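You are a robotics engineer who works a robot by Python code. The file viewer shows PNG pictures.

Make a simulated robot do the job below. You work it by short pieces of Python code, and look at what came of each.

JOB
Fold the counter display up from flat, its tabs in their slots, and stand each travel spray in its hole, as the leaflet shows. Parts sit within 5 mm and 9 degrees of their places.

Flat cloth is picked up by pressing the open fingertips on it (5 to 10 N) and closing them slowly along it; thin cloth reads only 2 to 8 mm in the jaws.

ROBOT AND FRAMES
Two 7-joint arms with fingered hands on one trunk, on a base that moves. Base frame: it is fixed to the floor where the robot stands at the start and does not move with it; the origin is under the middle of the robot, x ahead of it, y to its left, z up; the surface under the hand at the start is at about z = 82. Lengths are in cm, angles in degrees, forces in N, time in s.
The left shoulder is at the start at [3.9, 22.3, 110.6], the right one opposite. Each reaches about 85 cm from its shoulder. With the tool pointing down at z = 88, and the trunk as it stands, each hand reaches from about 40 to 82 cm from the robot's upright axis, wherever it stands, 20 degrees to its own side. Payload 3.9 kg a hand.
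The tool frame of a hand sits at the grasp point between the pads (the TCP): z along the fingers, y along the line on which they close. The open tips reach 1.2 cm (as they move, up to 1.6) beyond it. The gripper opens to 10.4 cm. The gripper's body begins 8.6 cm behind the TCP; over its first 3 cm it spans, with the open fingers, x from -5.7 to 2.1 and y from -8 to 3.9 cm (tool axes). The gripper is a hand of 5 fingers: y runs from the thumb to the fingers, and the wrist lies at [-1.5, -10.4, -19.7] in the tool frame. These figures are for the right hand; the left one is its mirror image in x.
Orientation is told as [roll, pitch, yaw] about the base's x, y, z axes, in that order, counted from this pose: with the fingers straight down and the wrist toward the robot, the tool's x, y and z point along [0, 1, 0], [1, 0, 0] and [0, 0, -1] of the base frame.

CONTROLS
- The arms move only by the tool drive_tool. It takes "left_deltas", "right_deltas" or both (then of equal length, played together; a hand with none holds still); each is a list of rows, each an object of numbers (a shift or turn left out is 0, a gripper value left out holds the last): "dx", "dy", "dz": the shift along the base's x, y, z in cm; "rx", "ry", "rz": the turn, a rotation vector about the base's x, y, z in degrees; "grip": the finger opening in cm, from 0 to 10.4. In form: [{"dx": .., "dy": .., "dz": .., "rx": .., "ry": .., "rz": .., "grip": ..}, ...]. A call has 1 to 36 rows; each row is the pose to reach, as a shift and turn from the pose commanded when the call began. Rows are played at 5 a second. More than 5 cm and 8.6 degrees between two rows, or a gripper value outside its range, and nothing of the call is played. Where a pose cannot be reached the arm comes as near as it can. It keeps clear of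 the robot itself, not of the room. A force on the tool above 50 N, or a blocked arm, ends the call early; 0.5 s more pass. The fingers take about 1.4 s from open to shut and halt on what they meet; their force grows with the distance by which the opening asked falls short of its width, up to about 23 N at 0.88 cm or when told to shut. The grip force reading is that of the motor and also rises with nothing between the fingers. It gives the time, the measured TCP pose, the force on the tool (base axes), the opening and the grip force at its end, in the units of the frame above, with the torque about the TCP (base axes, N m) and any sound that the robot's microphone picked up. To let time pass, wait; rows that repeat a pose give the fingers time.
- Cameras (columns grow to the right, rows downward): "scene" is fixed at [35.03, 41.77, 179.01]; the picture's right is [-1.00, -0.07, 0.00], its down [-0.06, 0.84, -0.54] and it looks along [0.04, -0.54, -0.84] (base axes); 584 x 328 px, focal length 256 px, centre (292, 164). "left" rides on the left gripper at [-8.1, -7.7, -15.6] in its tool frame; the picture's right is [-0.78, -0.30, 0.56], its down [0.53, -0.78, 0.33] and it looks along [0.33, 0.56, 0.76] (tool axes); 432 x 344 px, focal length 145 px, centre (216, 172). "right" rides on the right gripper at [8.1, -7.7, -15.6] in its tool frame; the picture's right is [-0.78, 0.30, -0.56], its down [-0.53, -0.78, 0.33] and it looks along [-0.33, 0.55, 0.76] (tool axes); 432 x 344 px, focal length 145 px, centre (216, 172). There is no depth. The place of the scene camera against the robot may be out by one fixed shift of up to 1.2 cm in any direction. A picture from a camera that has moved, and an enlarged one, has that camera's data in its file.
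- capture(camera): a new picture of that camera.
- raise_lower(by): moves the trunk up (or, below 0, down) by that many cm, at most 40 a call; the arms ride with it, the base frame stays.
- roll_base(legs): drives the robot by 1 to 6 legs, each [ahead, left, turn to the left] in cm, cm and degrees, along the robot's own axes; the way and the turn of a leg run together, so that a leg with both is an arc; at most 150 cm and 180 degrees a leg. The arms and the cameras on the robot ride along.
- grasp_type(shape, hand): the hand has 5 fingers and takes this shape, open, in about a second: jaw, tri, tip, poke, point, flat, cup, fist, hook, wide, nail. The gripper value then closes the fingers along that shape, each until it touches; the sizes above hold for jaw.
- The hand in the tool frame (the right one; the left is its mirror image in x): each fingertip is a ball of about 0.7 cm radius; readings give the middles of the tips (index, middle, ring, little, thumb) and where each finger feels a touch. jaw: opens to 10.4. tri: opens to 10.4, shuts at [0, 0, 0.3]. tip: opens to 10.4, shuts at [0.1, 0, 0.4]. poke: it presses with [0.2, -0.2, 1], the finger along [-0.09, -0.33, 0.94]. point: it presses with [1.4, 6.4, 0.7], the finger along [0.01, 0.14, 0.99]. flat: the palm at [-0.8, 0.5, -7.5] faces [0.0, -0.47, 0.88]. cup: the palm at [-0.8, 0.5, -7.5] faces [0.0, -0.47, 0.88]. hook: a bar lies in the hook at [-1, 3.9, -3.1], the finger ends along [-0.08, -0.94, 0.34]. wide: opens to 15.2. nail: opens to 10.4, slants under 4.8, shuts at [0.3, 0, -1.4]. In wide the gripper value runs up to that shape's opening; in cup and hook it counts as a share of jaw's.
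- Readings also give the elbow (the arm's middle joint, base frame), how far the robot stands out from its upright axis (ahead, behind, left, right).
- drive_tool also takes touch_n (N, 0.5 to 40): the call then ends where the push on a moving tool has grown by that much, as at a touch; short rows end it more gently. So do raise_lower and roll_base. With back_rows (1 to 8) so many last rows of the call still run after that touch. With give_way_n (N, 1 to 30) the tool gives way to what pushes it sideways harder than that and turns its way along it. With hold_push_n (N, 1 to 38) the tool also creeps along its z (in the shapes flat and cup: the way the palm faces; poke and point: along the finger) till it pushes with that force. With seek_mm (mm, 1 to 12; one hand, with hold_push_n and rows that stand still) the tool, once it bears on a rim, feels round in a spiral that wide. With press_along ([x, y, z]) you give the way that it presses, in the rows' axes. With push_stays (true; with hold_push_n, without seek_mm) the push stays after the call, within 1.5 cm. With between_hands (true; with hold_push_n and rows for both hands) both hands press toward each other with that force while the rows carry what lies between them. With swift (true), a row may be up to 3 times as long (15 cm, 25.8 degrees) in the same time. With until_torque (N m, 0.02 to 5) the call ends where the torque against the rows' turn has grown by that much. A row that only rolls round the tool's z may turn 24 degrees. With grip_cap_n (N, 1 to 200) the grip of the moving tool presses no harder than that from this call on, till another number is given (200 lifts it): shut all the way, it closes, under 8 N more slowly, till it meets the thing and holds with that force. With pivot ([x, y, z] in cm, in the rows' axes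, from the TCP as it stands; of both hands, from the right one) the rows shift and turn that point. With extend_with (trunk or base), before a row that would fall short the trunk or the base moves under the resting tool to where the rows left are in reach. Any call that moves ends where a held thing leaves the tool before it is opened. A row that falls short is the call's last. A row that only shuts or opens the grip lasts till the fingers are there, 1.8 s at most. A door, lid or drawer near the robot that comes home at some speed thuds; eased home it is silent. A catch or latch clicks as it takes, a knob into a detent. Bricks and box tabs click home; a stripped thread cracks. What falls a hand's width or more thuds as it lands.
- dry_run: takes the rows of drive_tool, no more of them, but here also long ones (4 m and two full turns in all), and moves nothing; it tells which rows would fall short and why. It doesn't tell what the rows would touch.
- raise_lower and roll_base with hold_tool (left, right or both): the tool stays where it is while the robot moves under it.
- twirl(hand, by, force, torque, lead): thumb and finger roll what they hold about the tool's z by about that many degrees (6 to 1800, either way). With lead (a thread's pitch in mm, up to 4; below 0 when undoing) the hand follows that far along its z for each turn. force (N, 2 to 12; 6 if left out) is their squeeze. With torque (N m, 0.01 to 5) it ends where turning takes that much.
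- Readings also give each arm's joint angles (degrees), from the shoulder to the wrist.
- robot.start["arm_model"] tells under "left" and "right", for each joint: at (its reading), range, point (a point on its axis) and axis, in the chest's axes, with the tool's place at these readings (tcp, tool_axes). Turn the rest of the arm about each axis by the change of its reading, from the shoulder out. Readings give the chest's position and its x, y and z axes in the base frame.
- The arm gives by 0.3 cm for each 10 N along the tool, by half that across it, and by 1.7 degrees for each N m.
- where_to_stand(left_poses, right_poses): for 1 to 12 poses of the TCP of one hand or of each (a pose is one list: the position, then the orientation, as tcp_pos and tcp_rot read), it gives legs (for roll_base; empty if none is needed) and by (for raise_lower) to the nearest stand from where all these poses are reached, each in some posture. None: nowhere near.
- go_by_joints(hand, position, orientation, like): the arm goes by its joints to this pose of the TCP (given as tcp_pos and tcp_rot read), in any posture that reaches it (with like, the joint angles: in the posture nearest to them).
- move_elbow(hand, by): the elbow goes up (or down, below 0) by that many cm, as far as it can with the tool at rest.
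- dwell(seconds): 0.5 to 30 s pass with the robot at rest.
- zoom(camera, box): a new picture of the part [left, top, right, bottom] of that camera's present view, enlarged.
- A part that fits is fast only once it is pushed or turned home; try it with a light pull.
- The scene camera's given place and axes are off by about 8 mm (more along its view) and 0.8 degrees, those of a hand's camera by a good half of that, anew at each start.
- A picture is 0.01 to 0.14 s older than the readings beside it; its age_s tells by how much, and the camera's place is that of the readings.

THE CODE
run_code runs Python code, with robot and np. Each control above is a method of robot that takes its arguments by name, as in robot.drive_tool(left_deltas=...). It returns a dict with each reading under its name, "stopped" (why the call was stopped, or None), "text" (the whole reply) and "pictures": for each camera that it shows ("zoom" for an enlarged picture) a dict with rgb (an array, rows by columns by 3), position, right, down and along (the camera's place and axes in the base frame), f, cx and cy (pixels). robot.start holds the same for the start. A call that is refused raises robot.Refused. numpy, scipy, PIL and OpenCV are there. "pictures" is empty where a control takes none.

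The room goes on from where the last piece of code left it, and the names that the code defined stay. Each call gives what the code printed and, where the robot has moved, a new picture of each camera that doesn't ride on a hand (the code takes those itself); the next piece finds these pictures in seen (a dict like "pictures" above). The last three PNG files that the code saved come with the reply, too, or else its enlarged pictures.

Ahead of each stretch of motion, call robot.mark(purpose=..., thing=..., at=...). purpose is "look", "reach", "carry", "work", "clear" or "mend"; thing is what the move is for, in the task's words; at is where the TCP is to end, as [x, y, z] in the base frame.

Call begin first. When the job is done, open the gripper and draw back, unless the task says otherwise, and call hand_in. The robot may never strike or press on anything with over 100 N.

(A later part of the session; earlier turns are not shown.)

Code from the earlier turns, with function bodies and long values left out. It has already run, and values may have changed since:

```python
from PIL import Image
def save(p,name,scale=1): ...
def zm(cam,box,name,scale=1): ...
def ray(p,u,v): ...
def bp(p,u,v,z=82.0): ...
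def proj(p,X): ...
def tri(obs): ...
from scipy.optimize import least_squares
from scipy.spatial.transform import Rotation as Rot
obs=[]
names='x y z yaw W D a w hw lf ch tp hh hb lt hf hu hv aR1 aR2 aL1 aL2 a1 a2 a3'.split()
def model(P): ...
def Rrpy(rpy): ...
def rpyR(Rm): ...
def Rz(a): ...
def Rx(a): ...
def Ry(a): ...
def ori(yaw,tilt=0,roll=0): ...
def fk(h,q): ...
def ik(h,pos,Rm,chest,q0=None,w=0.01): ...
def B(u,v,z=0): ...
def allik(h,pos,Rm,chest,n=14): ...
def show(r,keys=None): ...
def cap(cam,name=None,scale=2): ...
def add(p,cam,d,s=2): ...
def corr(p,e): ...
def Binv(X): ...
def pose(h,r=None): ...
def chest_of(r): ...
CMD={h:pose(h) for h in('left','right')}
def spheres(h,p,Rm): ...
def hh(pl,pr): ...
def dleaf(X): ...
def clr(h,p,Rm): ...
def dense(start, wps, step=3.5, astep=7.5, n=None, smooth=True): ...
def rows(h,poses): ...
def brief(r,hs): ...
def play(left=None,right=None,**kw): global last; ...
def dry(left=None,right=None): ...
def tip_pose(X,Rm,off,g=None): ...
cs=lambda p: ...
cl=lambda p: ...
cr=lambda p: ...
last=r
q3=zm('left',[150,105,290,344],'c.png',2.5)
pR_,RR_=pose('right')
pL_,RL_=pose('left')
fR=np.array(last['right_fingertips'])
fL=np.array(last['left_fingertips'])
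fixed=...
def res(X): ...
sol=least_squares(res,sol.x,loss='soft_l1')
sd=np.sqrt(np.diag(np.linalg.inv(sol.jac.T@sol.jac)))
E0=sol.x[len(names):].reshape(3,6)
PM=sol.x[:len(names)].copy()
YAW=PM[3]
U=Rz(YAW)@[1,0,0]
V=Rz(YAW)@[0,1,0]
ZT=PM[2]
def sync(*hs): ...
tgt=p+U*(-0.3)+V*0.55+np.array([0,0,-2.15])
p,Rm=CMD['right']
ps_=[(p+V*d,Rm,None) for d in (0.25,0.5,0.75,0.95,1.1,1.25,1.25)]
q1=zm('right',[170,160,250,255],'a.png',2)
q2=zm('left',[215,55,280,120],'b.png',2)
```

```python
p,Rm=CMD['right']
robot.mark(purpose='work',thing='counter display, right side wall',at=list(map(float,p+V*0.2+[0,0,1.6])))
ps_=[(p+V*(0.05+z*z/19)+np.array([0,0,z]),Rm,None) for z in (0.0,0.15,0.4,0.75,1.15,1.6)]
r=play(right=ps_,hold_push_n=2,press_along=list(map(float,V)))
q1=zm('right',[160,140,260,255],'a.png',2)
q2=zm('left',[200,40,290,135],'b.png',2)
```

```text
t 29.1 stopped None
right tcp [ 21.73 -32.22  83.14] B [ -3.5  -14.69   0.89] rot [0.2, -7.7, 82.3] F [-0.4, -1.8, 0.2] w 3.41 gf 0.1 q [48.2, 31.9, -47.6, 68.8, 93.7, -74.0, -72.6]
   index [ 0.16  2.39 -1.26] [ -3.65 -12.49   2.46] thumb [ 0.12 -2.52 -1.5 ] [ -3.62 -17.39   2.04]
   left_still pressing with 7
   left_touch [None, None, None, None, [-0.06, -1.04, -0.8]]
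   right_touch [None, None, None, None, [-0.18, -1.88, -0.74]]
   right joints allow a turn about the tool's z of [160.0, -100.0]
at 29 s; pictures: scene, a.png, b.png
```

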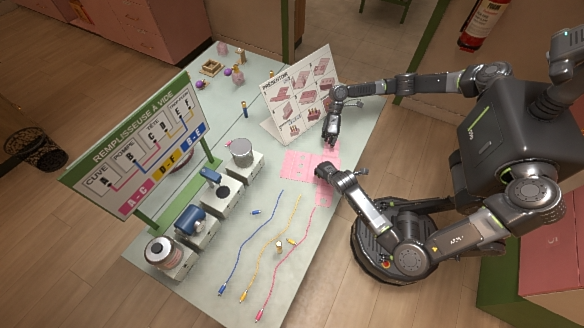

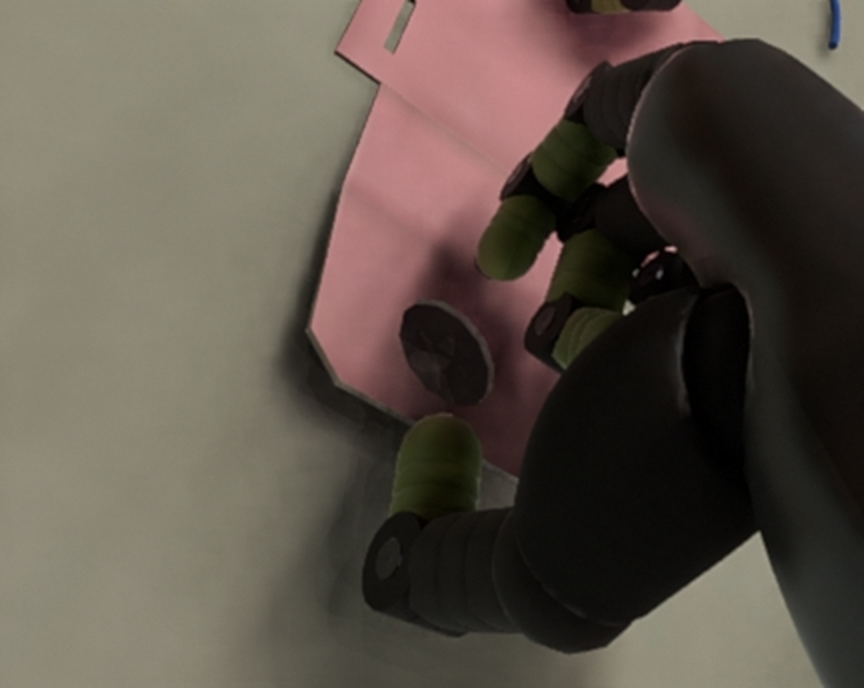

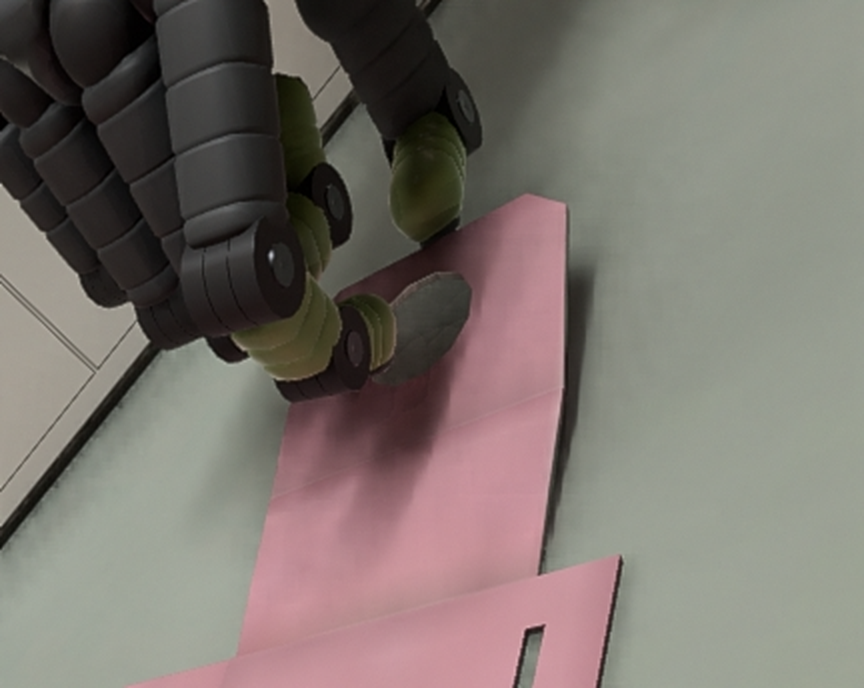

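```python
import cv2
IX={n:i for i,n in enumerate(names)}
ST=PM.copy(); ST[18:]=0
def fit(ob,free,S=None,prior=None):
    S=(ST if S is None else S).copy(); idx=[IX[n] for n in free]
    def f(x):
        S2=S.copy(); S2[idx]=x; m=model(S2); out=[]
        for p,c,d,s in ob:
            pc_=corr(p,E0[c])
            for k,uv in d.items(): out+=list(proj(pc_,m[k])-np.array(uv)/s)
        out+=list((x-S[idx])*0.003)
        return np.array(out)
    s=least_squares(f,S[idx],loss='soft_l1'); S[idx]=s.x
    print({n:round(float(S[IX[n]]),2) for n in free},'rms',round(float(np.sqrt(np.mean(s.fun**2))),2)); return S
PAN=[['FR','BR','BL','FL'],['BR','btR','btL','BL'],['btR','tfR','tfL','btL'],['tfR','eR','eL','tfL']]+[[n+k for k in L] for n in'RL' for L in(['rb','rf','cf','cb'],['cb','cf','hf','ef','eb','hb'])]
def over(p,c,name,S=None,scale=2):
    m=model(ST if S is None else S); im=np.array(Image.fromarray(p['rgb']).resize((int(p['rgb'].shape[1]*scale),int(p['rgb'].shape[0]*scale)),Image.LANCZOS)); pc_=corr(p,E0[c])
    for L in PAN:
        pts=np.array([proj(pc_,m[k])*scale for k in L]); cv2.polylines(im,[np.round(pts).astype(np.int32)],True,(0,255,255),1,cv2.LINE_AA)
    Image.fromarray(im).save(name)
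ST=fit([(q1,2,dict(FR=(335,52),Rrf=(378,85),Rcf=(346,179),Rhf=(309,327),Ref=(337,382),Rh=(446,352)),2),(q2,1,dict(FR=(619,556),Rrf=(537,574),Rcf=(563,387),Rhf=(566,202),Ref=(527,193),Rcb=(272,497),Rrb=(238,656)),2)],['x','y','yaw','aR1','aR2'])
m=model(ST); print(Binv((m['Ref']+m['Reb'])/2),Binv(m['Rrf']),PM[:4])
```

```text
{'x': 27.3, 'y': -18.25, 'yaw': -8.56, 'aR1': 9.35, 'aR2': 1.28} rms 2.02
[ -3.73 -16.85   1.65] [-7.08 -7.47  0.  ] [ 27.13 -18.11  82.25  -7.54]
at 29 s; pictures: none, as the robot has not moved
```

```python
def arcpt(s,th,rad,u=0): return B(u,s*(7.485+rad*np.cos(np.radians(th))),rad*np.sin(np.radians(th)))
def arc_rows(h,s,th0,ths,rads,r0=9.4):
    p,Rm=CMD[h]; return [(p+arcpt(s,t,r_)-arcpt(s,th0,r0),Rm,None) for t,r_ in zip(ths,rads)]
def inward(s,th): return list(map(float,-s*V*np.cos(np.radians(th))-np.array([0,0,np.sin(np.radians(th))])))
ps_=arc_rows('right',-1,9.5,[12,17,23,29,35],[9.39,9.37,9.35,9.33,9.31])
robot.mark(purpose='work',thing='counter display, right side wall',at=list(map(float,ps_[-1][0])))
r=play(right=ps_,hold_push_n=2,press_along=inward(-1,22))
q1=zm('right',[160,130,280,255],'a.png',2)
q2=zm('left',[185,30,290,135],'b.png',2)
```

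```text
t 30.7 stopped None
right tcp [ 21.75 -30.52  87.06] B [ -3.7  -13.     4.81] rot [0.1, -7.7, 82.5] F [1.9, -0.7, -0.1] w 3.3 gf 0.0 q [50.6, 32.0, -47.3, 73.8, 93.0, -75.7, -66.1]
   index [ 0.16  2.39 -1.26] [ -3.86 -10.8    6.38] thumb [ 0.23 -2.42 -1.46] [ -3.93 -15.6    5.93]
   left_still pressing with 7
   left_touch [[-0.77, 0.41, -0.61], None, None, None, [-0.13, -1.01, -0.72]]
   right joints allow a turn about the tool's z of [150.0, -110.0]
at 31 s; pictures: scene, a.png, b.png
```

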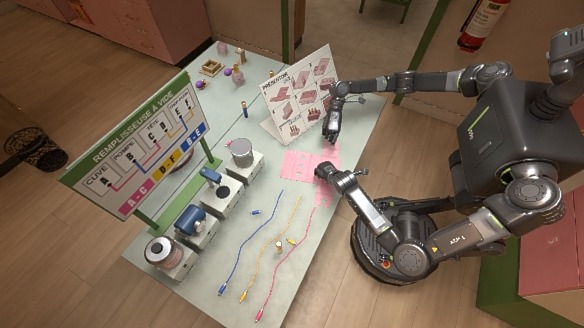

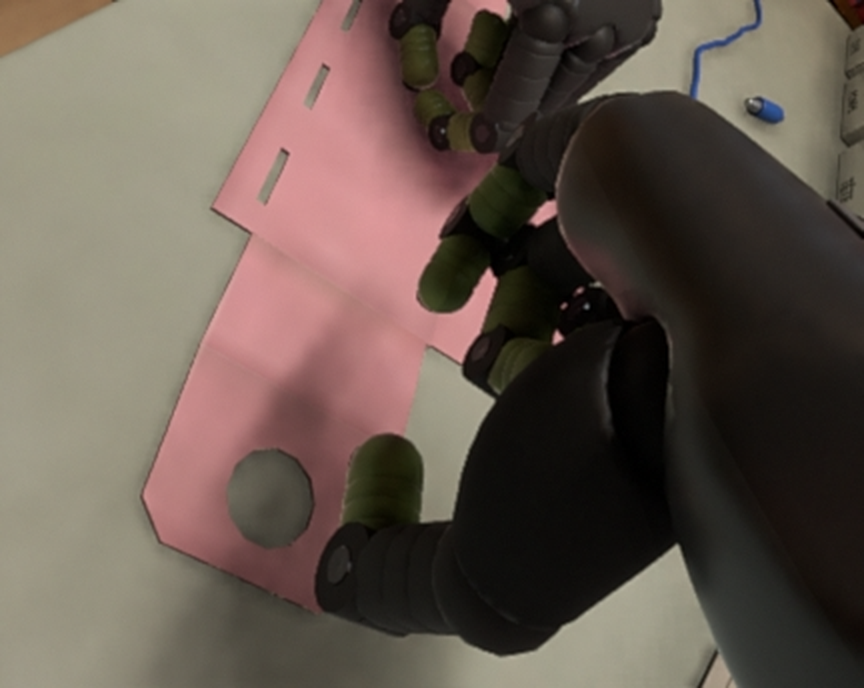

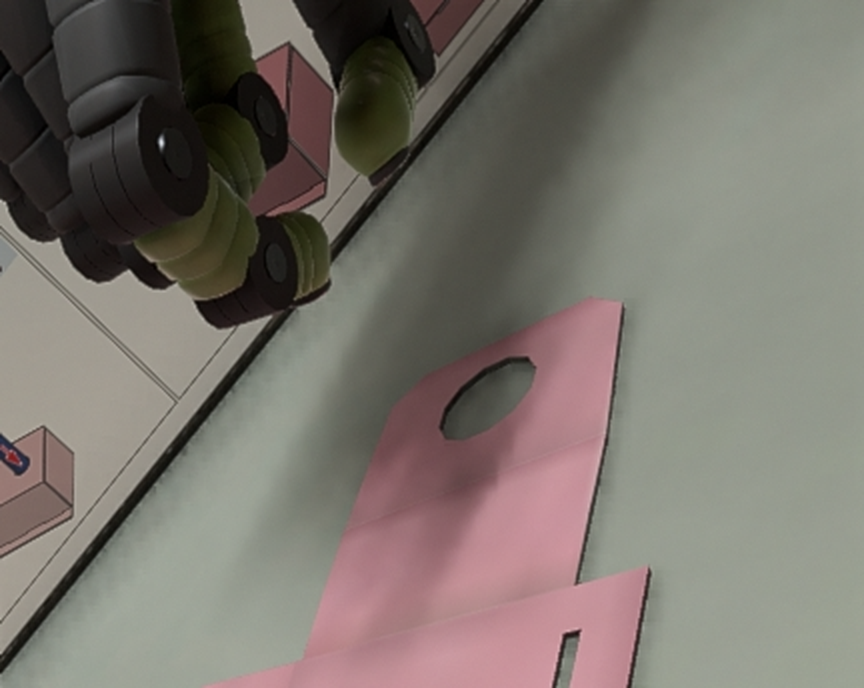

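```python
q3=zm('scene',[312,130,350,165],'c.png',2)
ST=fit([(q1,2,dict(FR=(212,208),Rrf=(250,234),Rcf=(205,342),Rhf=(142,494),Ref=(160,541),Rh=(270,498),Rrb=(427,346)),2),(q2,1,dict(FR=(648,567),Rrf=(577,583),Rcf=(606,435),Rhf=(623,303),Ref=(590,297),Rcb=(349,528),Rrb=(305,656),Rh=(489,398)),2)],['x','y','yaw','aR1','aR2'])
m=model(ST); print(Binv((m['Ref']+m['Reb'])/2),Binv(m['Rrf']),Binv(m['Rh']))
q4=zm('left',[235,55,275,95],'b.png',2)
q5=zm('right',[165,205,225,255],'a.png',2)
```

```text
{'x': 27.28, 'y': -18.11, 'yaw': -8.06, 'aR1': 2.67, 'aR2': -3.45} rms 1.94
[ -3.62 -16.89   0.13] [-7.06 -7.4   0.  ] [ -3.6  -14.68   0.16]
at 31 s; pictures: c.png, b.png, a.png
```

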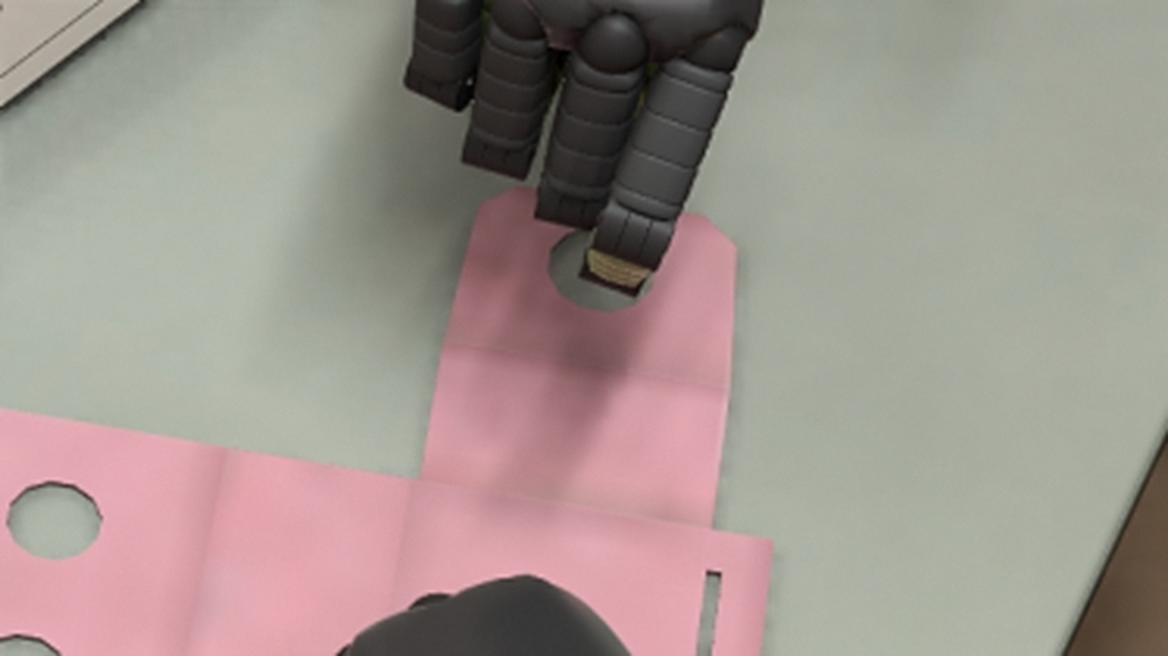

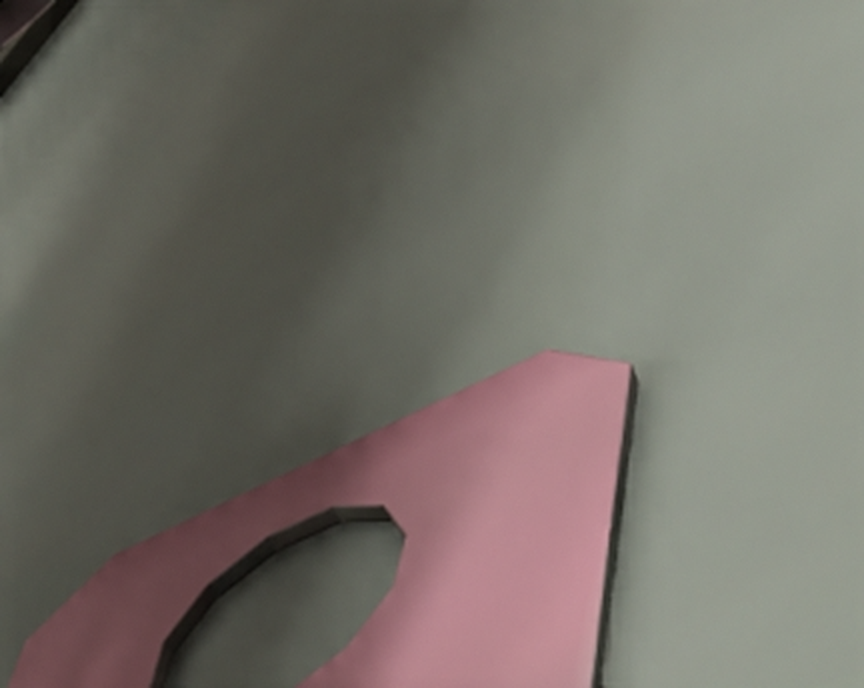

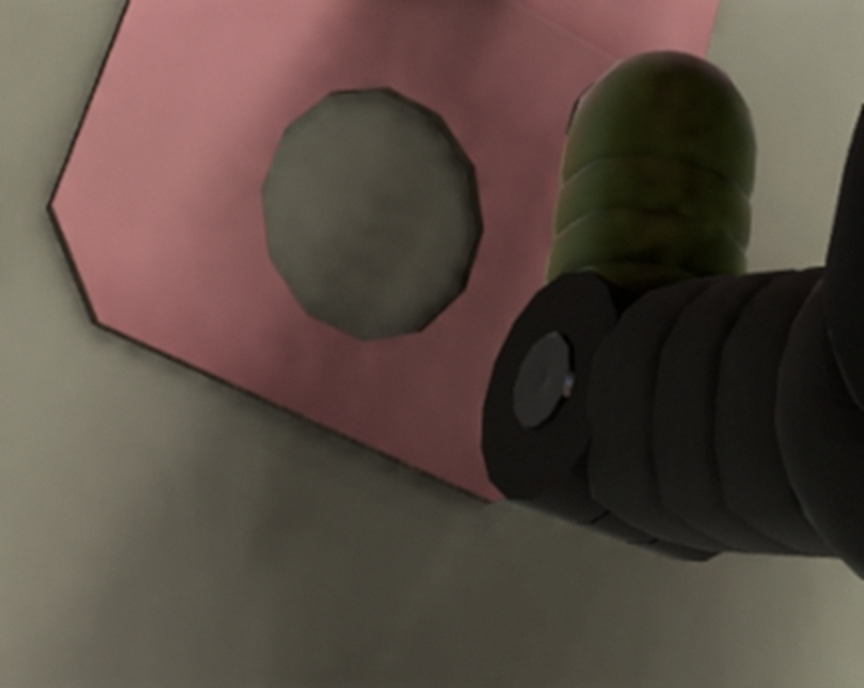

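```python
sync('right')
RR=ori(YAW+90-0.5,3); NM=(0.2,0,-0.7)
w1=tip_pose(B(-3.62,-16.4,1.2),RR,NM,2.0); w2=tip_pose(B(-3.62,-16.45,0.1),RR,NM,2.0)
robot.mark(purpose='mend',thing='counter display, right side wall',at=list(map(float,w2[0])))
r=play(right=dense(CMD['right'],[w1,w2],step=1.6))
p,Rm=CMD['right']
r=play(right=[(p,Rm,None)]*4,hold_push_n=3,press_along=[0,0,-1])
q1=zm('right',[170,160,250,255],'a.png',2)
q2=zm('left',[215,55,280,120],'b.png',2)
```

```text
t 32.5 stopped None
right tcp [ 21.8  -34.05  81.64] B [ -3.19 -16.5   -0.61] rot [-0.2, -2.8, 81.9] F [0.8, 0.1, -0.7] w 1.89 gf 0.0 q [48.6, 32.0, -48.8, 67.5, 89.7, -74.2, -72.3]
   index [ 0.25  1.74 -1.25] [ -3.43 -14.82   0.72] thumb [ 0.22 -1.83 -1.44] [ -3.43 -18.39   0.74]
   left_still pressing with 7
   left_touch [[-0.71, 0.46, -0.59], None, None, None, [-0.17, -1.04, -0.82]]
   right joints allow a turn about the tool's z of [190.0, -100.0]
t 33.9 stopped None
right tcp [ 21.82 -34.14  81.42] B [ -3.16 -16.58  -0.83] rot [-0.3, -2.8, 81.9] F [-0.6, -0.5, 2.7] w 1.94 gf 0.0 q [48.4, 31.7, -48.8, 66.9, 89.6, -74.0, -72.8]
   index [ 0.25  1.74 -1.25] [ -3.4 -14.9   0.5] thumb [ 0.22 -1.83 -1.44] [ -3.4  -18.48   0.52]
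   left_mean force [-0.66, 1.02, 6.67]
   left_still pressing with 7
   left_touch [[-0.72, 0.53, -0.62], None, None, None, [-0.15, -1.06, -0.83]]
   right_mean force [-0.27, -0.45, 1.22]
   right_touch [None, None, None, None, [0.1, -1.93, -0.86]]
   right joints allow a turn about the tool's z of [190.0, -100.0]
at 34 s; pictures: scene, a.png, b.png
```

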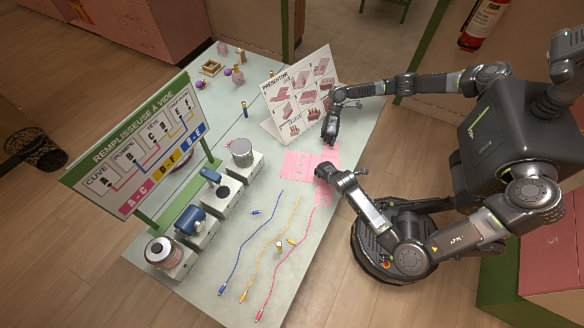

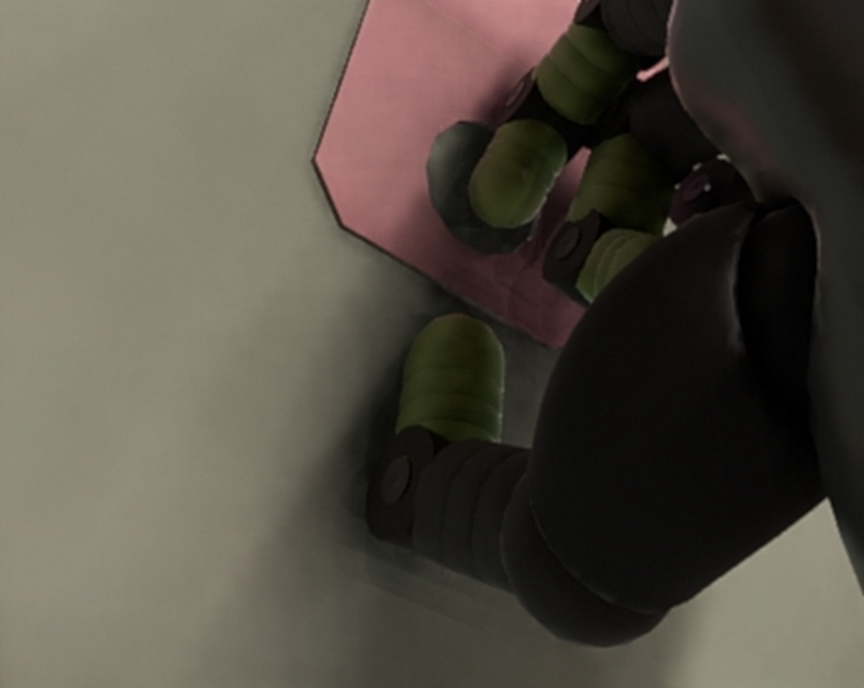

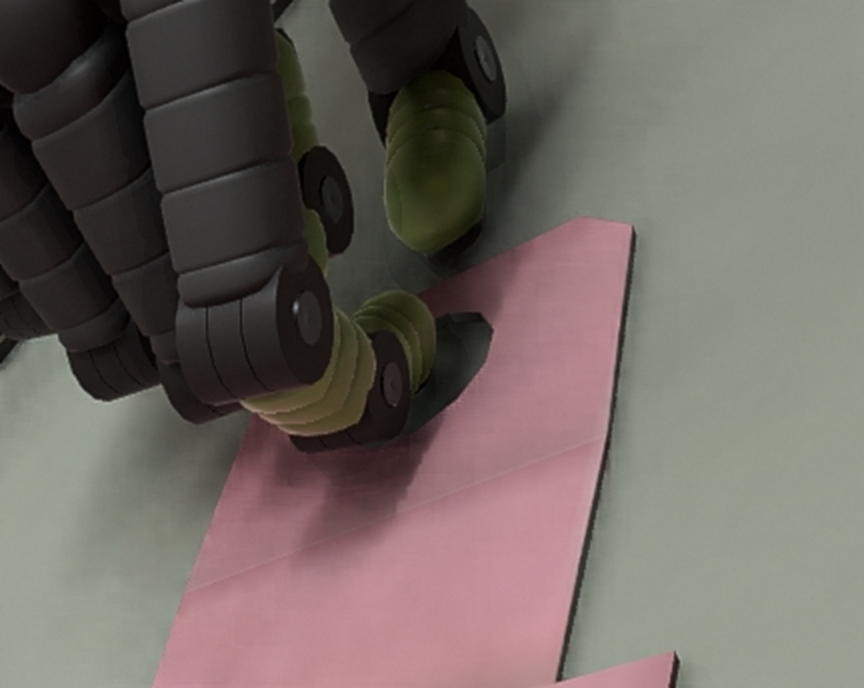

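```python
p,Rm=CMD['right']; t=p+V*0.22-U*0.15
robot.mark(purpose='work',thing='counter display, right side wall',at=list(map(float,t)))
r=play(right=[(t,Rm,0)]*6,hold_push_n=3,press_along=[0,0,-1],grip_cap_n=7)
q1=zm('right',[180,175,240,235],'a.png',2)
q2=zm('left',[225,65,270,110],'b.png',2)
```

```text
t 35.6 stopped None
right tcp [ 21.84 -33.66  81.27] B [ -3.2  -16.11  -0.98] rot [-0.3, -2.8, 82.1] F [0.2, 2.7, 2.6] w 0.42 gf 7.0 q [48.1, 31.7, -48.8, 67.6, 89.5, -73.8, -72.4]
   index [ 0.42  0.67 -1.37] [ -3.62 -15.5    0.42] thumb [ 0.18 -1.17 -1.62] [ -3.4  -17.35   0.58]
   left_mean force [-0.2, 0.88, 6.53]
   left_still pressing with 7
   left_touch [[-0.79, 0.48, -0.6], None, None, None, [-0.1, -1.15, -0.69]]
   right_mean force [0.37, 0.86, 2.73]
   right_touch [[0.22, 0.29, -0.83], None, None, None, [-0.19, -0.66, -0.77]]
   right joints allow a turn about the tool's z of [190.0, -100.0]
at 36 s; pictures: scene, a.png, b.png
```

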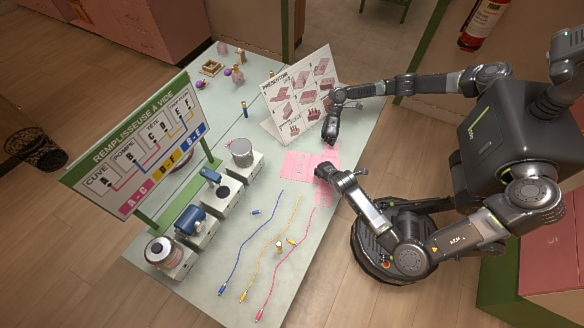

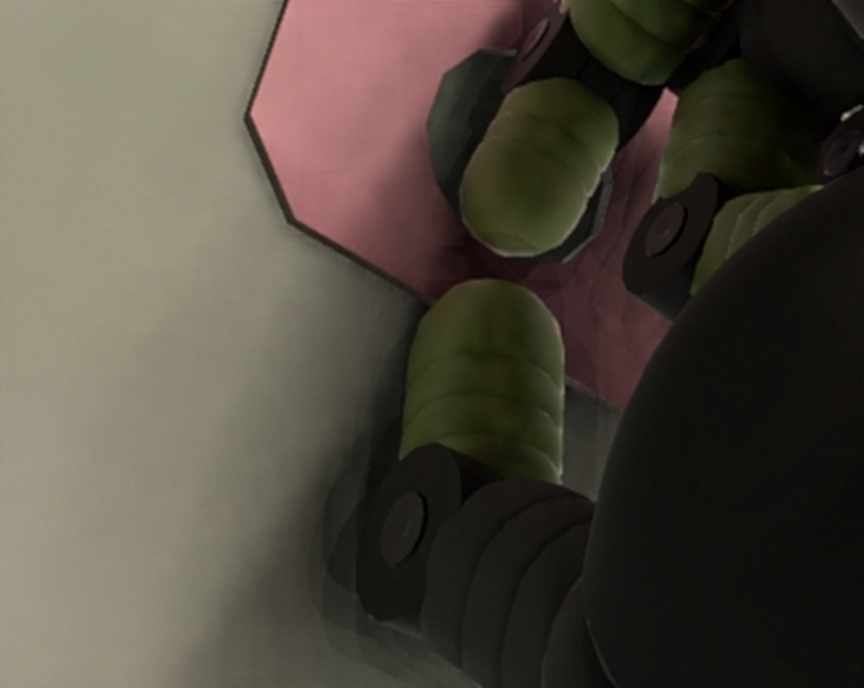

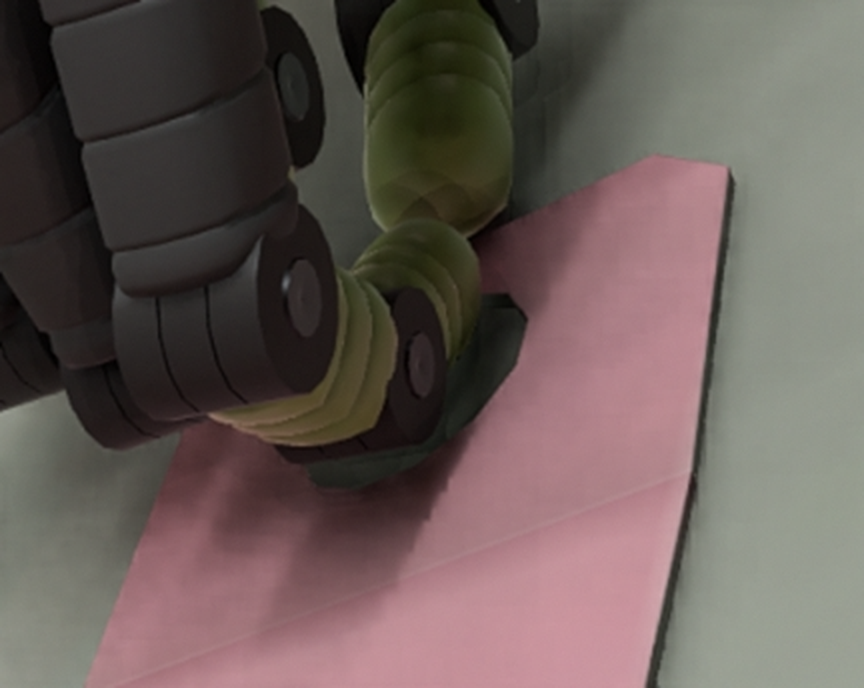

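```python
def rotU(a): return Rot.from_rotvec(U*np.radians(a)).as_matrix()
def swing(s,start,grasp,ths,hands,shr,root):
    # start: tool pose with the wing flat; grasp: held point; turn the point by ths and the hand by hands about the root crease
    p,Rm=start; off=Rm.T@(grasp-p); d=grasp-root; d=d-U*(d@U); c=grasp-d; out=[]
    for th,ha,sh in zip(ths,hands,shr):
        X=c+rotU(s*th)@(d*(1-sh/np.linalg.norm(d))); R2=rotU(s*ha)@Rm; out.append((X-R2@off,R2,None))
    return out
G0=pose('right'); GP=G0[0]+G0[1]@np.array([0.05,-0.2,-0.8]); print(Binv(GP)); CMD['right']=(G0[0]+np.array([0,0,-0.08]),G0[1])
ths=np.array([1.5,4.5,9,14.5,20,25]); ps_=swing(-1,G0,GP,ths,ths*0.8,ths*0.003,B(0,-7.43,-0.1))
print([Binv(x[0]) for x in ps_], rpyR(ps_[-1][1]))
robot.mark(purpose='work',thing='counter display, right side wall',at=list(map(float,ps_[-1][0])))
r=play(right=ps_)
q1=zm('right',[160,130,280,255],'a.png',2)
q2=zm('left',[185,30,290,135],'b.png',2)
```

```text
[ -3.26 -16.34  -0.19]
[array([ -3.2 , -16.12,  -0.75]), array([ -3.2 , -16.12,  -0.29]), array([ -3.2 , -16.08,   0.39]), array([ -3.2 , -15.97,   1.21]), array([ -3.2 , -15.77,   2.02]), array([ -3.2 , -15.52,   2.73])] [-0.43 17.2  82.08]
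t 37.4 stopped None
right tcp [ 21.83 -33.34  84.92] B [ -3.25 -15.79   2.67] rot [-0.3, 17.4, 82.0] F [-0.9, -0.4, -0.9] w 0.37 gf 7.3 q [57.6, 29.0, -58.4, 75.2, 74.1, -82.4, -53.1]
   index [ 0.47  0.78 -1.41] [ -3.72 -14.62   3.78] thumb [ 0.41 -1.19 -1.44] [ -3.67 -16.49   4.4 ]
   left_still pressing with 7
   left_touch [None, None, None, None, [-0.13, -1.15, -0.79]]
   right_touch [[-0.08, 0.17, -0.84], None, None, None, [-0.15, -0.68, -0.79]]
   right joints allow a turn about the tool's z of [170.0, -80.0]
at 37 s; pictures: scene, a.png, b.png
```

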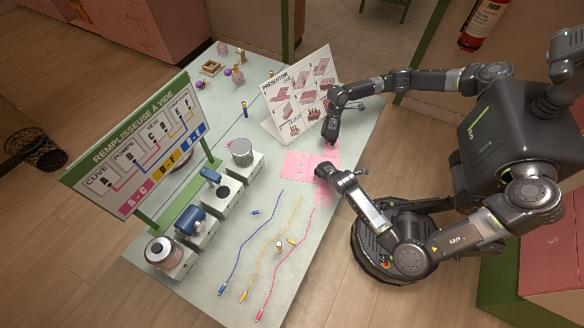

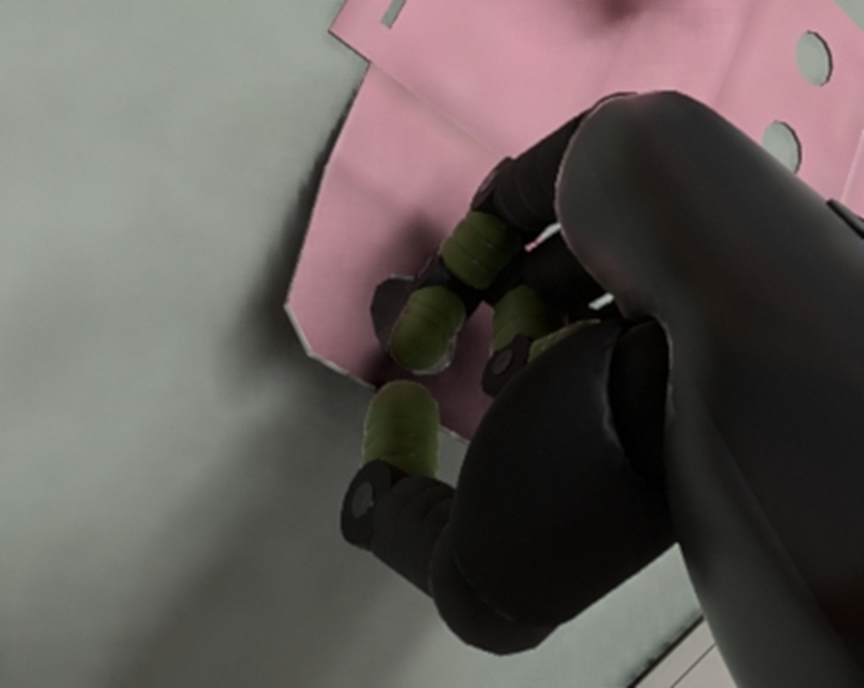

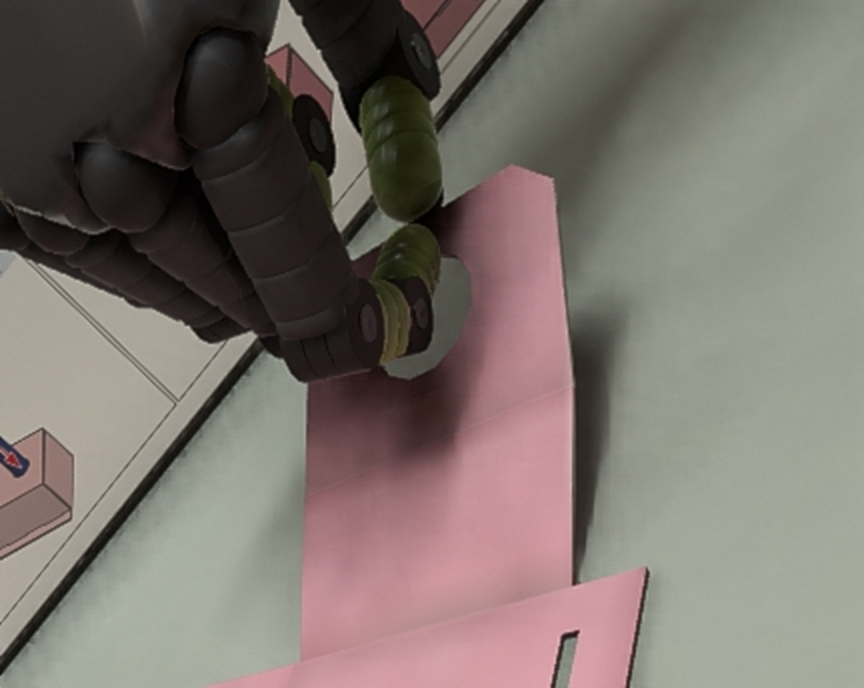

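```python
ST=fit([(q1,2,dict(FR=(330,30),Rrf=(370,63),Rcf=(326,161),Rhf=(288,304),Ref=(310,352)),2),(q2,1,dict(FR=(646,567),Rrf=(573,584),Rcf=(573,383),Rhf=(553,179),Ref=(512,164),Rcb=(306,494),Rrb=(301,659)),2)],['x','y','yaw','aR1','aR2'])
m=model(ST); print(Binv((m['Ref']+m['Reb'])/2),Binv(m['Rrf']),Binv(m['Rh']))
ch=chest_of(last); q=np.array(last['right_joint angles'])
for th,ha in((40,32),(55,44),(70,56),(85,68),(100,80),(115,92)):
    (p,Rm,_),=swing(-1,G0,GP,[th],[ha],[0.1],B(0,-7.43,-0.1))
    q,e,pts=ik('right',p,Rm,ch,q); print(th,ha,Binv(p),q.round(0),round(e,2),hh(pose('left'),(p,Rm)),clr('right',p,Rm),Binv(pts[3]))
```

```text
{'x': 27.24, 'y': -18.33, 'yaw': -7.86, 'aR1': 25.96, 'aR2': -1.0} rms 1.97
[ -3.57 -16.22   4.06] [-7.04 -7.65  0.  ] [ -3.56 -14.21   3.13]
40 32 [ -3.2  -14.46   4.7 ] [ 76.  27. -87.  75.  83. -77. -42.] 0.0 (np.float64(7.9), 1, 1) ('leaf', np.float64(13.9), 'table', np.float64(5.2)) [-23.17 -35.07  31.3 ]
55 44 [ -3.2  -12.94   6.33] [ 82.  19. -96.  71.  82. -82. -36.] 0.0 (np.float64(5.9), 1, 1) ('leaf', np.float64(15.4), 'table', np.float64(6.0)) [-21.03 -30.54  33.87]
70 56 [ -3.2  -11.05   7.51] [  85.    8. -102.   64.   81.  -89.  -33.] 0.0 (np.float64(3.6), 1, 4) ('leaf', np.float64(16.7), 'table', np.float64(6.2)) [-19.84 -24.74  35.13]
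85 68 [-3.2  -8.93  8.16] [  84.   -3. -105.   51.   78.  -97.  -33.] 0.0 (np.float64(0.7), 5, 5) ('leaf', np.float64(17.8), 'table', np.float64(6.0)) [-20.08 -18.13  34.25]
100 80 [-3.2  -6.72  8.22] [  76.  -18. -100.   29.   60. -105.  -42.] 0.0 (np.float64(-2.7), 5, 5) ('leaf', np.float64(18.6), 'table', np.float64(5.2)) [-22.88 -10.17  30.63]
115 92 [-3.2  -4.58  7.72] [  70.  -23.  -90.   24.   38. -110.  -45.] 2.36 (np.float64(-3.9), 7, 7) ('leaf', np.float64(19.2), 'table', np.float64(3.7)) [-25.04  -7.35  28.11]
at 37 s; pictures: none, as the robot has not moved
```

```python
ths=np.array([28,34,42,50,58,65,71,75]); has=np.array([22.5,27.5,34.5,41.5,48,53,57,59])
ps_=swing(-1,G0,GP,ths,has,np.linspace(0.08,0.1,8),B(0,-7.45,-0.1))
robot.mark(purpose='work',thing='counter display, right side wall',at=list(map(float,ps_[-1][0])))
r=play(right=ps_+[ps_[-1]]*2)
q1=zm('right',[150,110,290,255],'a.png',2)
q2=zm('left',[150,0,290,140],'b.png',2)
q3=zm('scene',[300,115,365,175],'c.png',2)
```

```text
t 39.4 stopped stopped in row 8 (right hand): the held thing left the tool; the commanded pose is now the measured one
right tcp [ 22.13 -29.47  89.78] B [ -3.46 -11.91   7.53] rot [-0.4, 50.2, 81.9] F [0.5, 0.4, 0.0] w 0.02 gf 7.2 q [70.1, 10.7, -73.8, 66.7, 58.0, -102.8, -38.0]
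   index [ 0.48  0.37 -1.55] [ -3.94 -10.48   8.24] thumb [ 0.28 -0.79 -1.64] [ -3.75 -11.16   9.19]
   left_still pressing with 7
   left_touch [None, None, None, None, [-0.04, -1.15, -0.83]]
   right joints allow a turn about the tool's z of [90.0, -40.0]
   stopped in row 8 (right hand) the held thing left the tool; the commanded pose is now the measured one
at 39 s; pictures: scene, a.png, b.png, c.png
```

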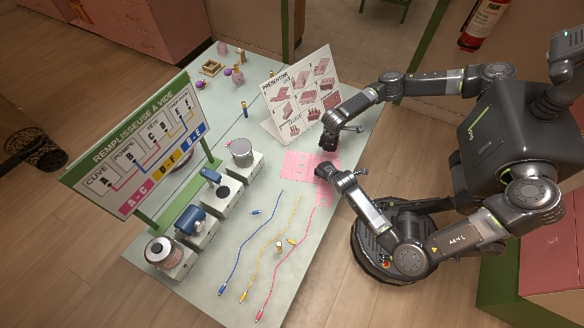

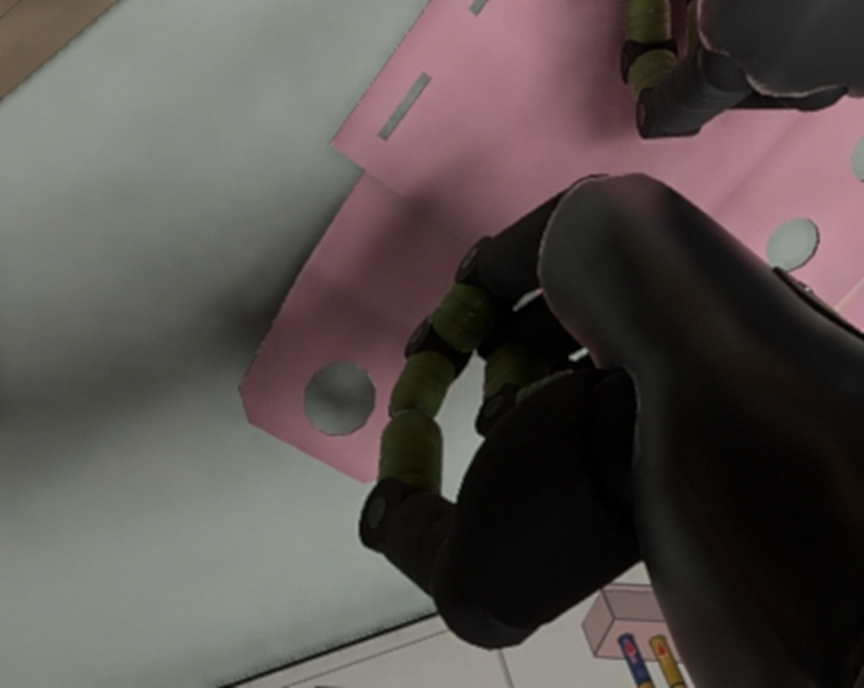

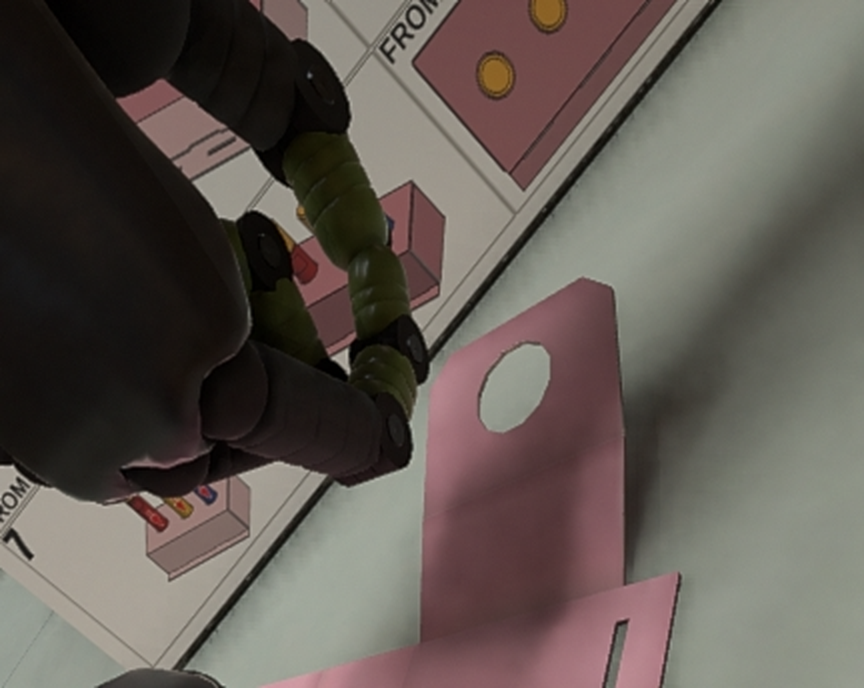

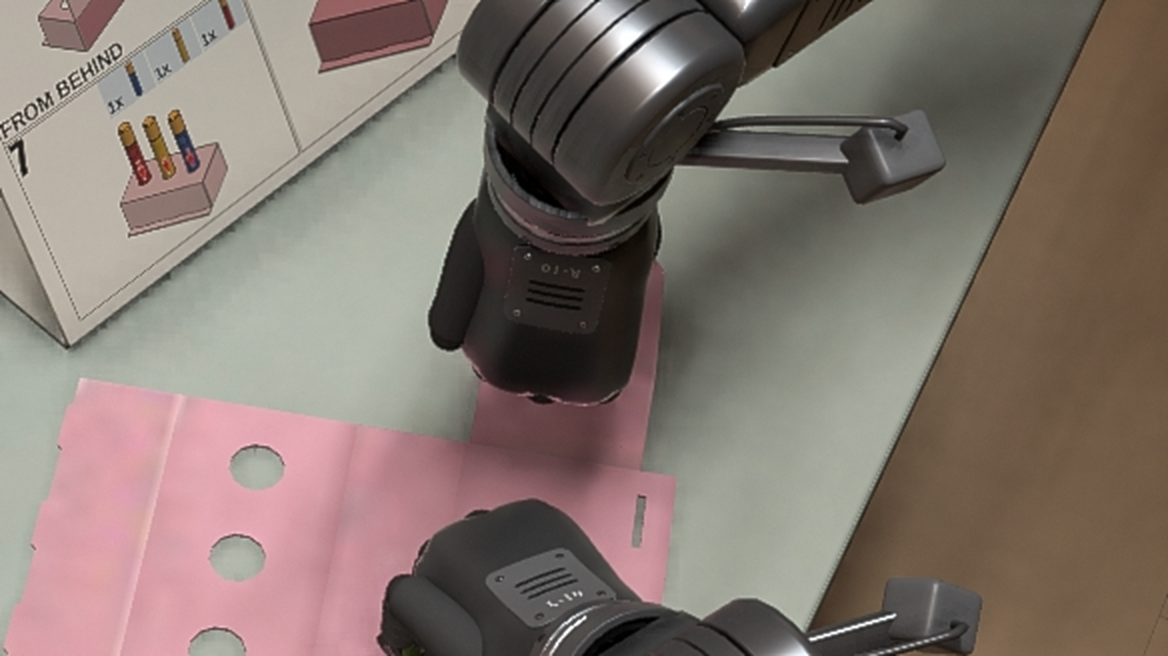

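```python
ST=fit([(q1,2,dict(FR=(332,142),Rrf=(365,172),Rcf=(303,272),Rhf=(240,387),Ref=(247,420),Rh=(340,398)),2),(q2,1,dict(FR=(678,572),Rrf=(624,585),Rcf=(624,432),Rhf=(613,289),Ref=(582,278),Rcb=(425,513),Rrb=(421,641),Rh=(515,387)),2)],['x','y','yaw','aR1','aR2'])
m=model(ST); print(Binv((m['Ref']+m['Reb'])/2),Binv(m['Rrf']),Binv(m['Rh']))
```

```text
{'x': 27.38, 'y': -18.3, 'yaw': -8.36, 'aR1': 29.17, 'aR2': -9.72} rms 2.06
[ -3.58 -16.22   3.81] [-6.98 -7.54  0.  ] [ -3.55 -14.13   3.07]
at 39 s; pictures: none, as the robot has not moved
```

```python
IDX={'right':np.array([0.05,5.82,0.25]),'left':np.array([-0.08,5.8,0.26])}
def ipose(h,X,Rm,g=None): return tip_pose(X,Rm,IDX[h],g)
def ballpt(s,th,r,u,off=0.85):
    t=np.radians(th); return B(u,s*(7.5+r*np.cos(t)+off*np.sin(t)),-0.08+r*np.sin(t)-off*np.cos(t))
def check(h,poses,other=None,every=1,opened=True):
    ch=chest_of(last); q=np.array(last[h+'_joint angles']); oh='left' if h=='right' else 'right'
    for i,(p,Rm,g) in enumerate(poses):
        q,e,pts=ik(h,p,Rm,ch,q)
        if i%every==0 or i==len(poses)-1:
            o=other[i][:2] if other else pose(oh); d=hh(o,(p,Rm)) if h=='right' else hh((p,Rm),o); c=clr(h,p,Rm)
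            print(i,'idx',Binv(p+Rm@IDX[h]).round(1),'thumb',Binv(p+Rm@[0,-5.95,0.2]).round(1),'hh',float(d[0]),d[1:],'leaf',float(c[1]),'tab',float(c[3]),'q',q.round(0),round(e,2))
sync('right')
RP=ori(YAW+15,-8,42)
p0,Rm0=CMD['right']
Rmid=Rot.from_rotvec(Rot.from_matrix(RP@Rm0.T).as_rotvec()*0.45).as_matrix()@Rm0
app=dense(CMD['right'],[(B(-6,-16.5,11.5),Rmid,10.4),ipose('right',B(-5.8,-19.3,4.5),Rot.from_rotvec(Rot.from_matrix(RP@Rm0.T).as_rotvec()*0.92).as_matrix()@Rm0,10.4),ipose('right',B(-5.8,-17.4,2.6),RP,10.4)],astep=8)
print(len(app)); check('right',app,every=2); dry(right=app)
sw=[ipose('right',ballpt(-1,t,r_,-5.8),ori(YAW+15,-8,ro)) for t,r_,ro in((24,9,42),(33,9,42),(43,9,42),(53,8.7,42),(63,7.8,41),(74,6.4,39),(86,5.0,37),(98,4.0,35),(108,3.6,33),(116,3.6,31),(122,3.6,30))]
check('right',sw,every=2)
```

```text
15
0 idx [-3.5 -8.6  3.3] thumb [ -3.9 -16.4  12.1] hh 5.3 (1, 1) leaf 16.4 tab 6.9 q [  86.   13. -100.   68.   84.  -87.  -31.] 0.0
2 idx [-3.6 -9.4  5.1] thumb [ -5.4 -18.2  12.7] hh 8.0 (1, 1) leaf 15.9 tab 8.7 q [ 86.  21. -96.  71.  89. -84. -25.] 0.0
4 idx [ -3.5 -10.6   7.1] thumb [ -7.2 -19.9  13.3] hh 11.3 (1, 1) leaf 15.3 tab 10.6 q [ 84.  29. -91.  75.  93. -82. -18.] 0.0
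6 idx [ -3.5 -12.1   8.8] thumb [ -9.  -21.4  13.6] hh 14.1 (1, 0) leaf 14.7 tab 11.9 q [ 80.  37. -84.  80.  96. -78. -11.] 0.0
8 idx [ -4.1 -14.2   7.5] thumb [-11.5 -22.7  11. ] hh 16.1 (1, 0) leaf 13.3 tab 9.8 q [ 69.  46. -73.  85.  96. -72.  -5.] 0.0
10 idx [ -4.9 -16.5   6.1] thumb [-13.8 -23.7   8.5] hh 18.6 (1, 0) leaf 11.5 tab 7.5 q [ 54.  52. -59.  90.  96. -66.  -1.] 0.0
12 idx [ -5.7 -19.    4.7] thumb [-16.  -24.5   6.2] hh 21.4 (1, 0) leaf 10.1 tab 4.9 q [ 33.  54. -38.  93.  95. -62.   2.] 0.0
14 idx [ -5.8 -17.4   2.6] thumb [-16.7 -21.5   3.8] hh 19.9 (1, 0) leaf 10.4 tab 2.2 q [ 21.  49. -29.  95.  90. -57.   7.] 0.0
every row is in reach
right fingertips at the last pose, as now bent (base frame): [[14.2, -36.7, 86.8], [14.8, -40.6, 89.3], [14.9, -42.3, 88.6], [15.0, -43.5, 88.2], [13.2, -37.2, 86.9]]
0 idx [ -5.8 -16.1   2.8] thumb [-16.7 -20.2   4. ] hh 18.6 (1, 0) leaf 11.2 tab 2.4 q [ 22.  49. -31.  96.  89. -56.  10.] 0.0
2 idx [ -5.8 -14.7   5.4] thumb [-16.7 -18.8   6.7] hh 17.4 (1, 0) leaf 13.1 tab 5.0 q [ 26.  51. -34. 100.  89. -55.  16.] 0.0
4 idx [ -5.8 -11.8   6.5] thumb [-16.8 -15.9   7.7] hh 14.9 (1, 0) leaf 15.2 tab 6.2 q [ 32.  51. -42. 104.  85. -52.  24.] 0.0
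6 idx [-5.8 -8.7  4.8] thumb [-16.8 -12.7   6.2] hh 11.6 (1, 0) leaf 16.8 tab 5.0 q [ 38.  49. -52. 105.  75. -49.  33.] 0.0
8 idx [-5.8 -7.2  3.6] thumb [-16.8 -11.1   5. ] hh 9.9 (1, 0) leaf 17.6 tab 4.1 q [ 41.  47. -57. 106.  68. -50.  39.] 0.0
10 idx [-5.8 -6.3  3.4] thumb [-16.8 -10.2   4.9] hh 9.0 (1, 0) leaf 18.3 tab 4.2 q [ 43.  46. -60. 107.  63. -51.  43.] 0.0
at 39 s; pictures: scene
```

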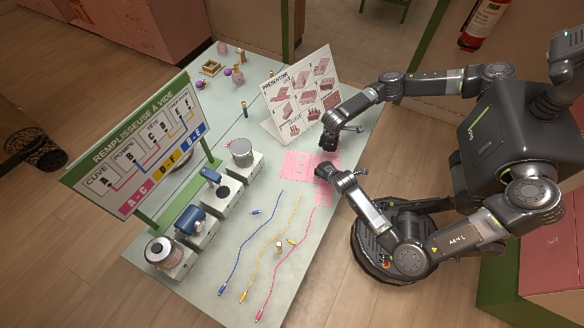

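```python
robot.mark(purpose='work',thing='counter display, right side wall',at=list(map(float,sw[-1][0])))
r=play(right=app+sw[:4])
q1=zm('right',[130,110,290,255],'a.png',2)
q2=zm('left',[170,10,310,150],'b.png',2)
```

```text
t 43.8 stopped None
right tcp [ 14.14 -32.13  89.2 ] B [-11.03 -15.6    6.95] rot [42.3, 5.9, 12.8] F [0.2, -0.4, 0.1] w 9.8 gf 0.2 q [27.5, 50.0, -34.9, 102.0, 86.0, -55.4, 19.5]
   index [0.08 5.85 0.16] [ -5.64 -13.42   6.28] thumb [ 0.07 -6.04  0.16] [-16.73 -17.54   7.5 ]
   left_still pressing with 7
   left_touch [None, None, None, None, [-0.11, -0.96, -0.79]]
   right joints allow a turn about the tool's z of [190.0, -160.0]
at 44 s; pictures: scene, a.png, b.png
```

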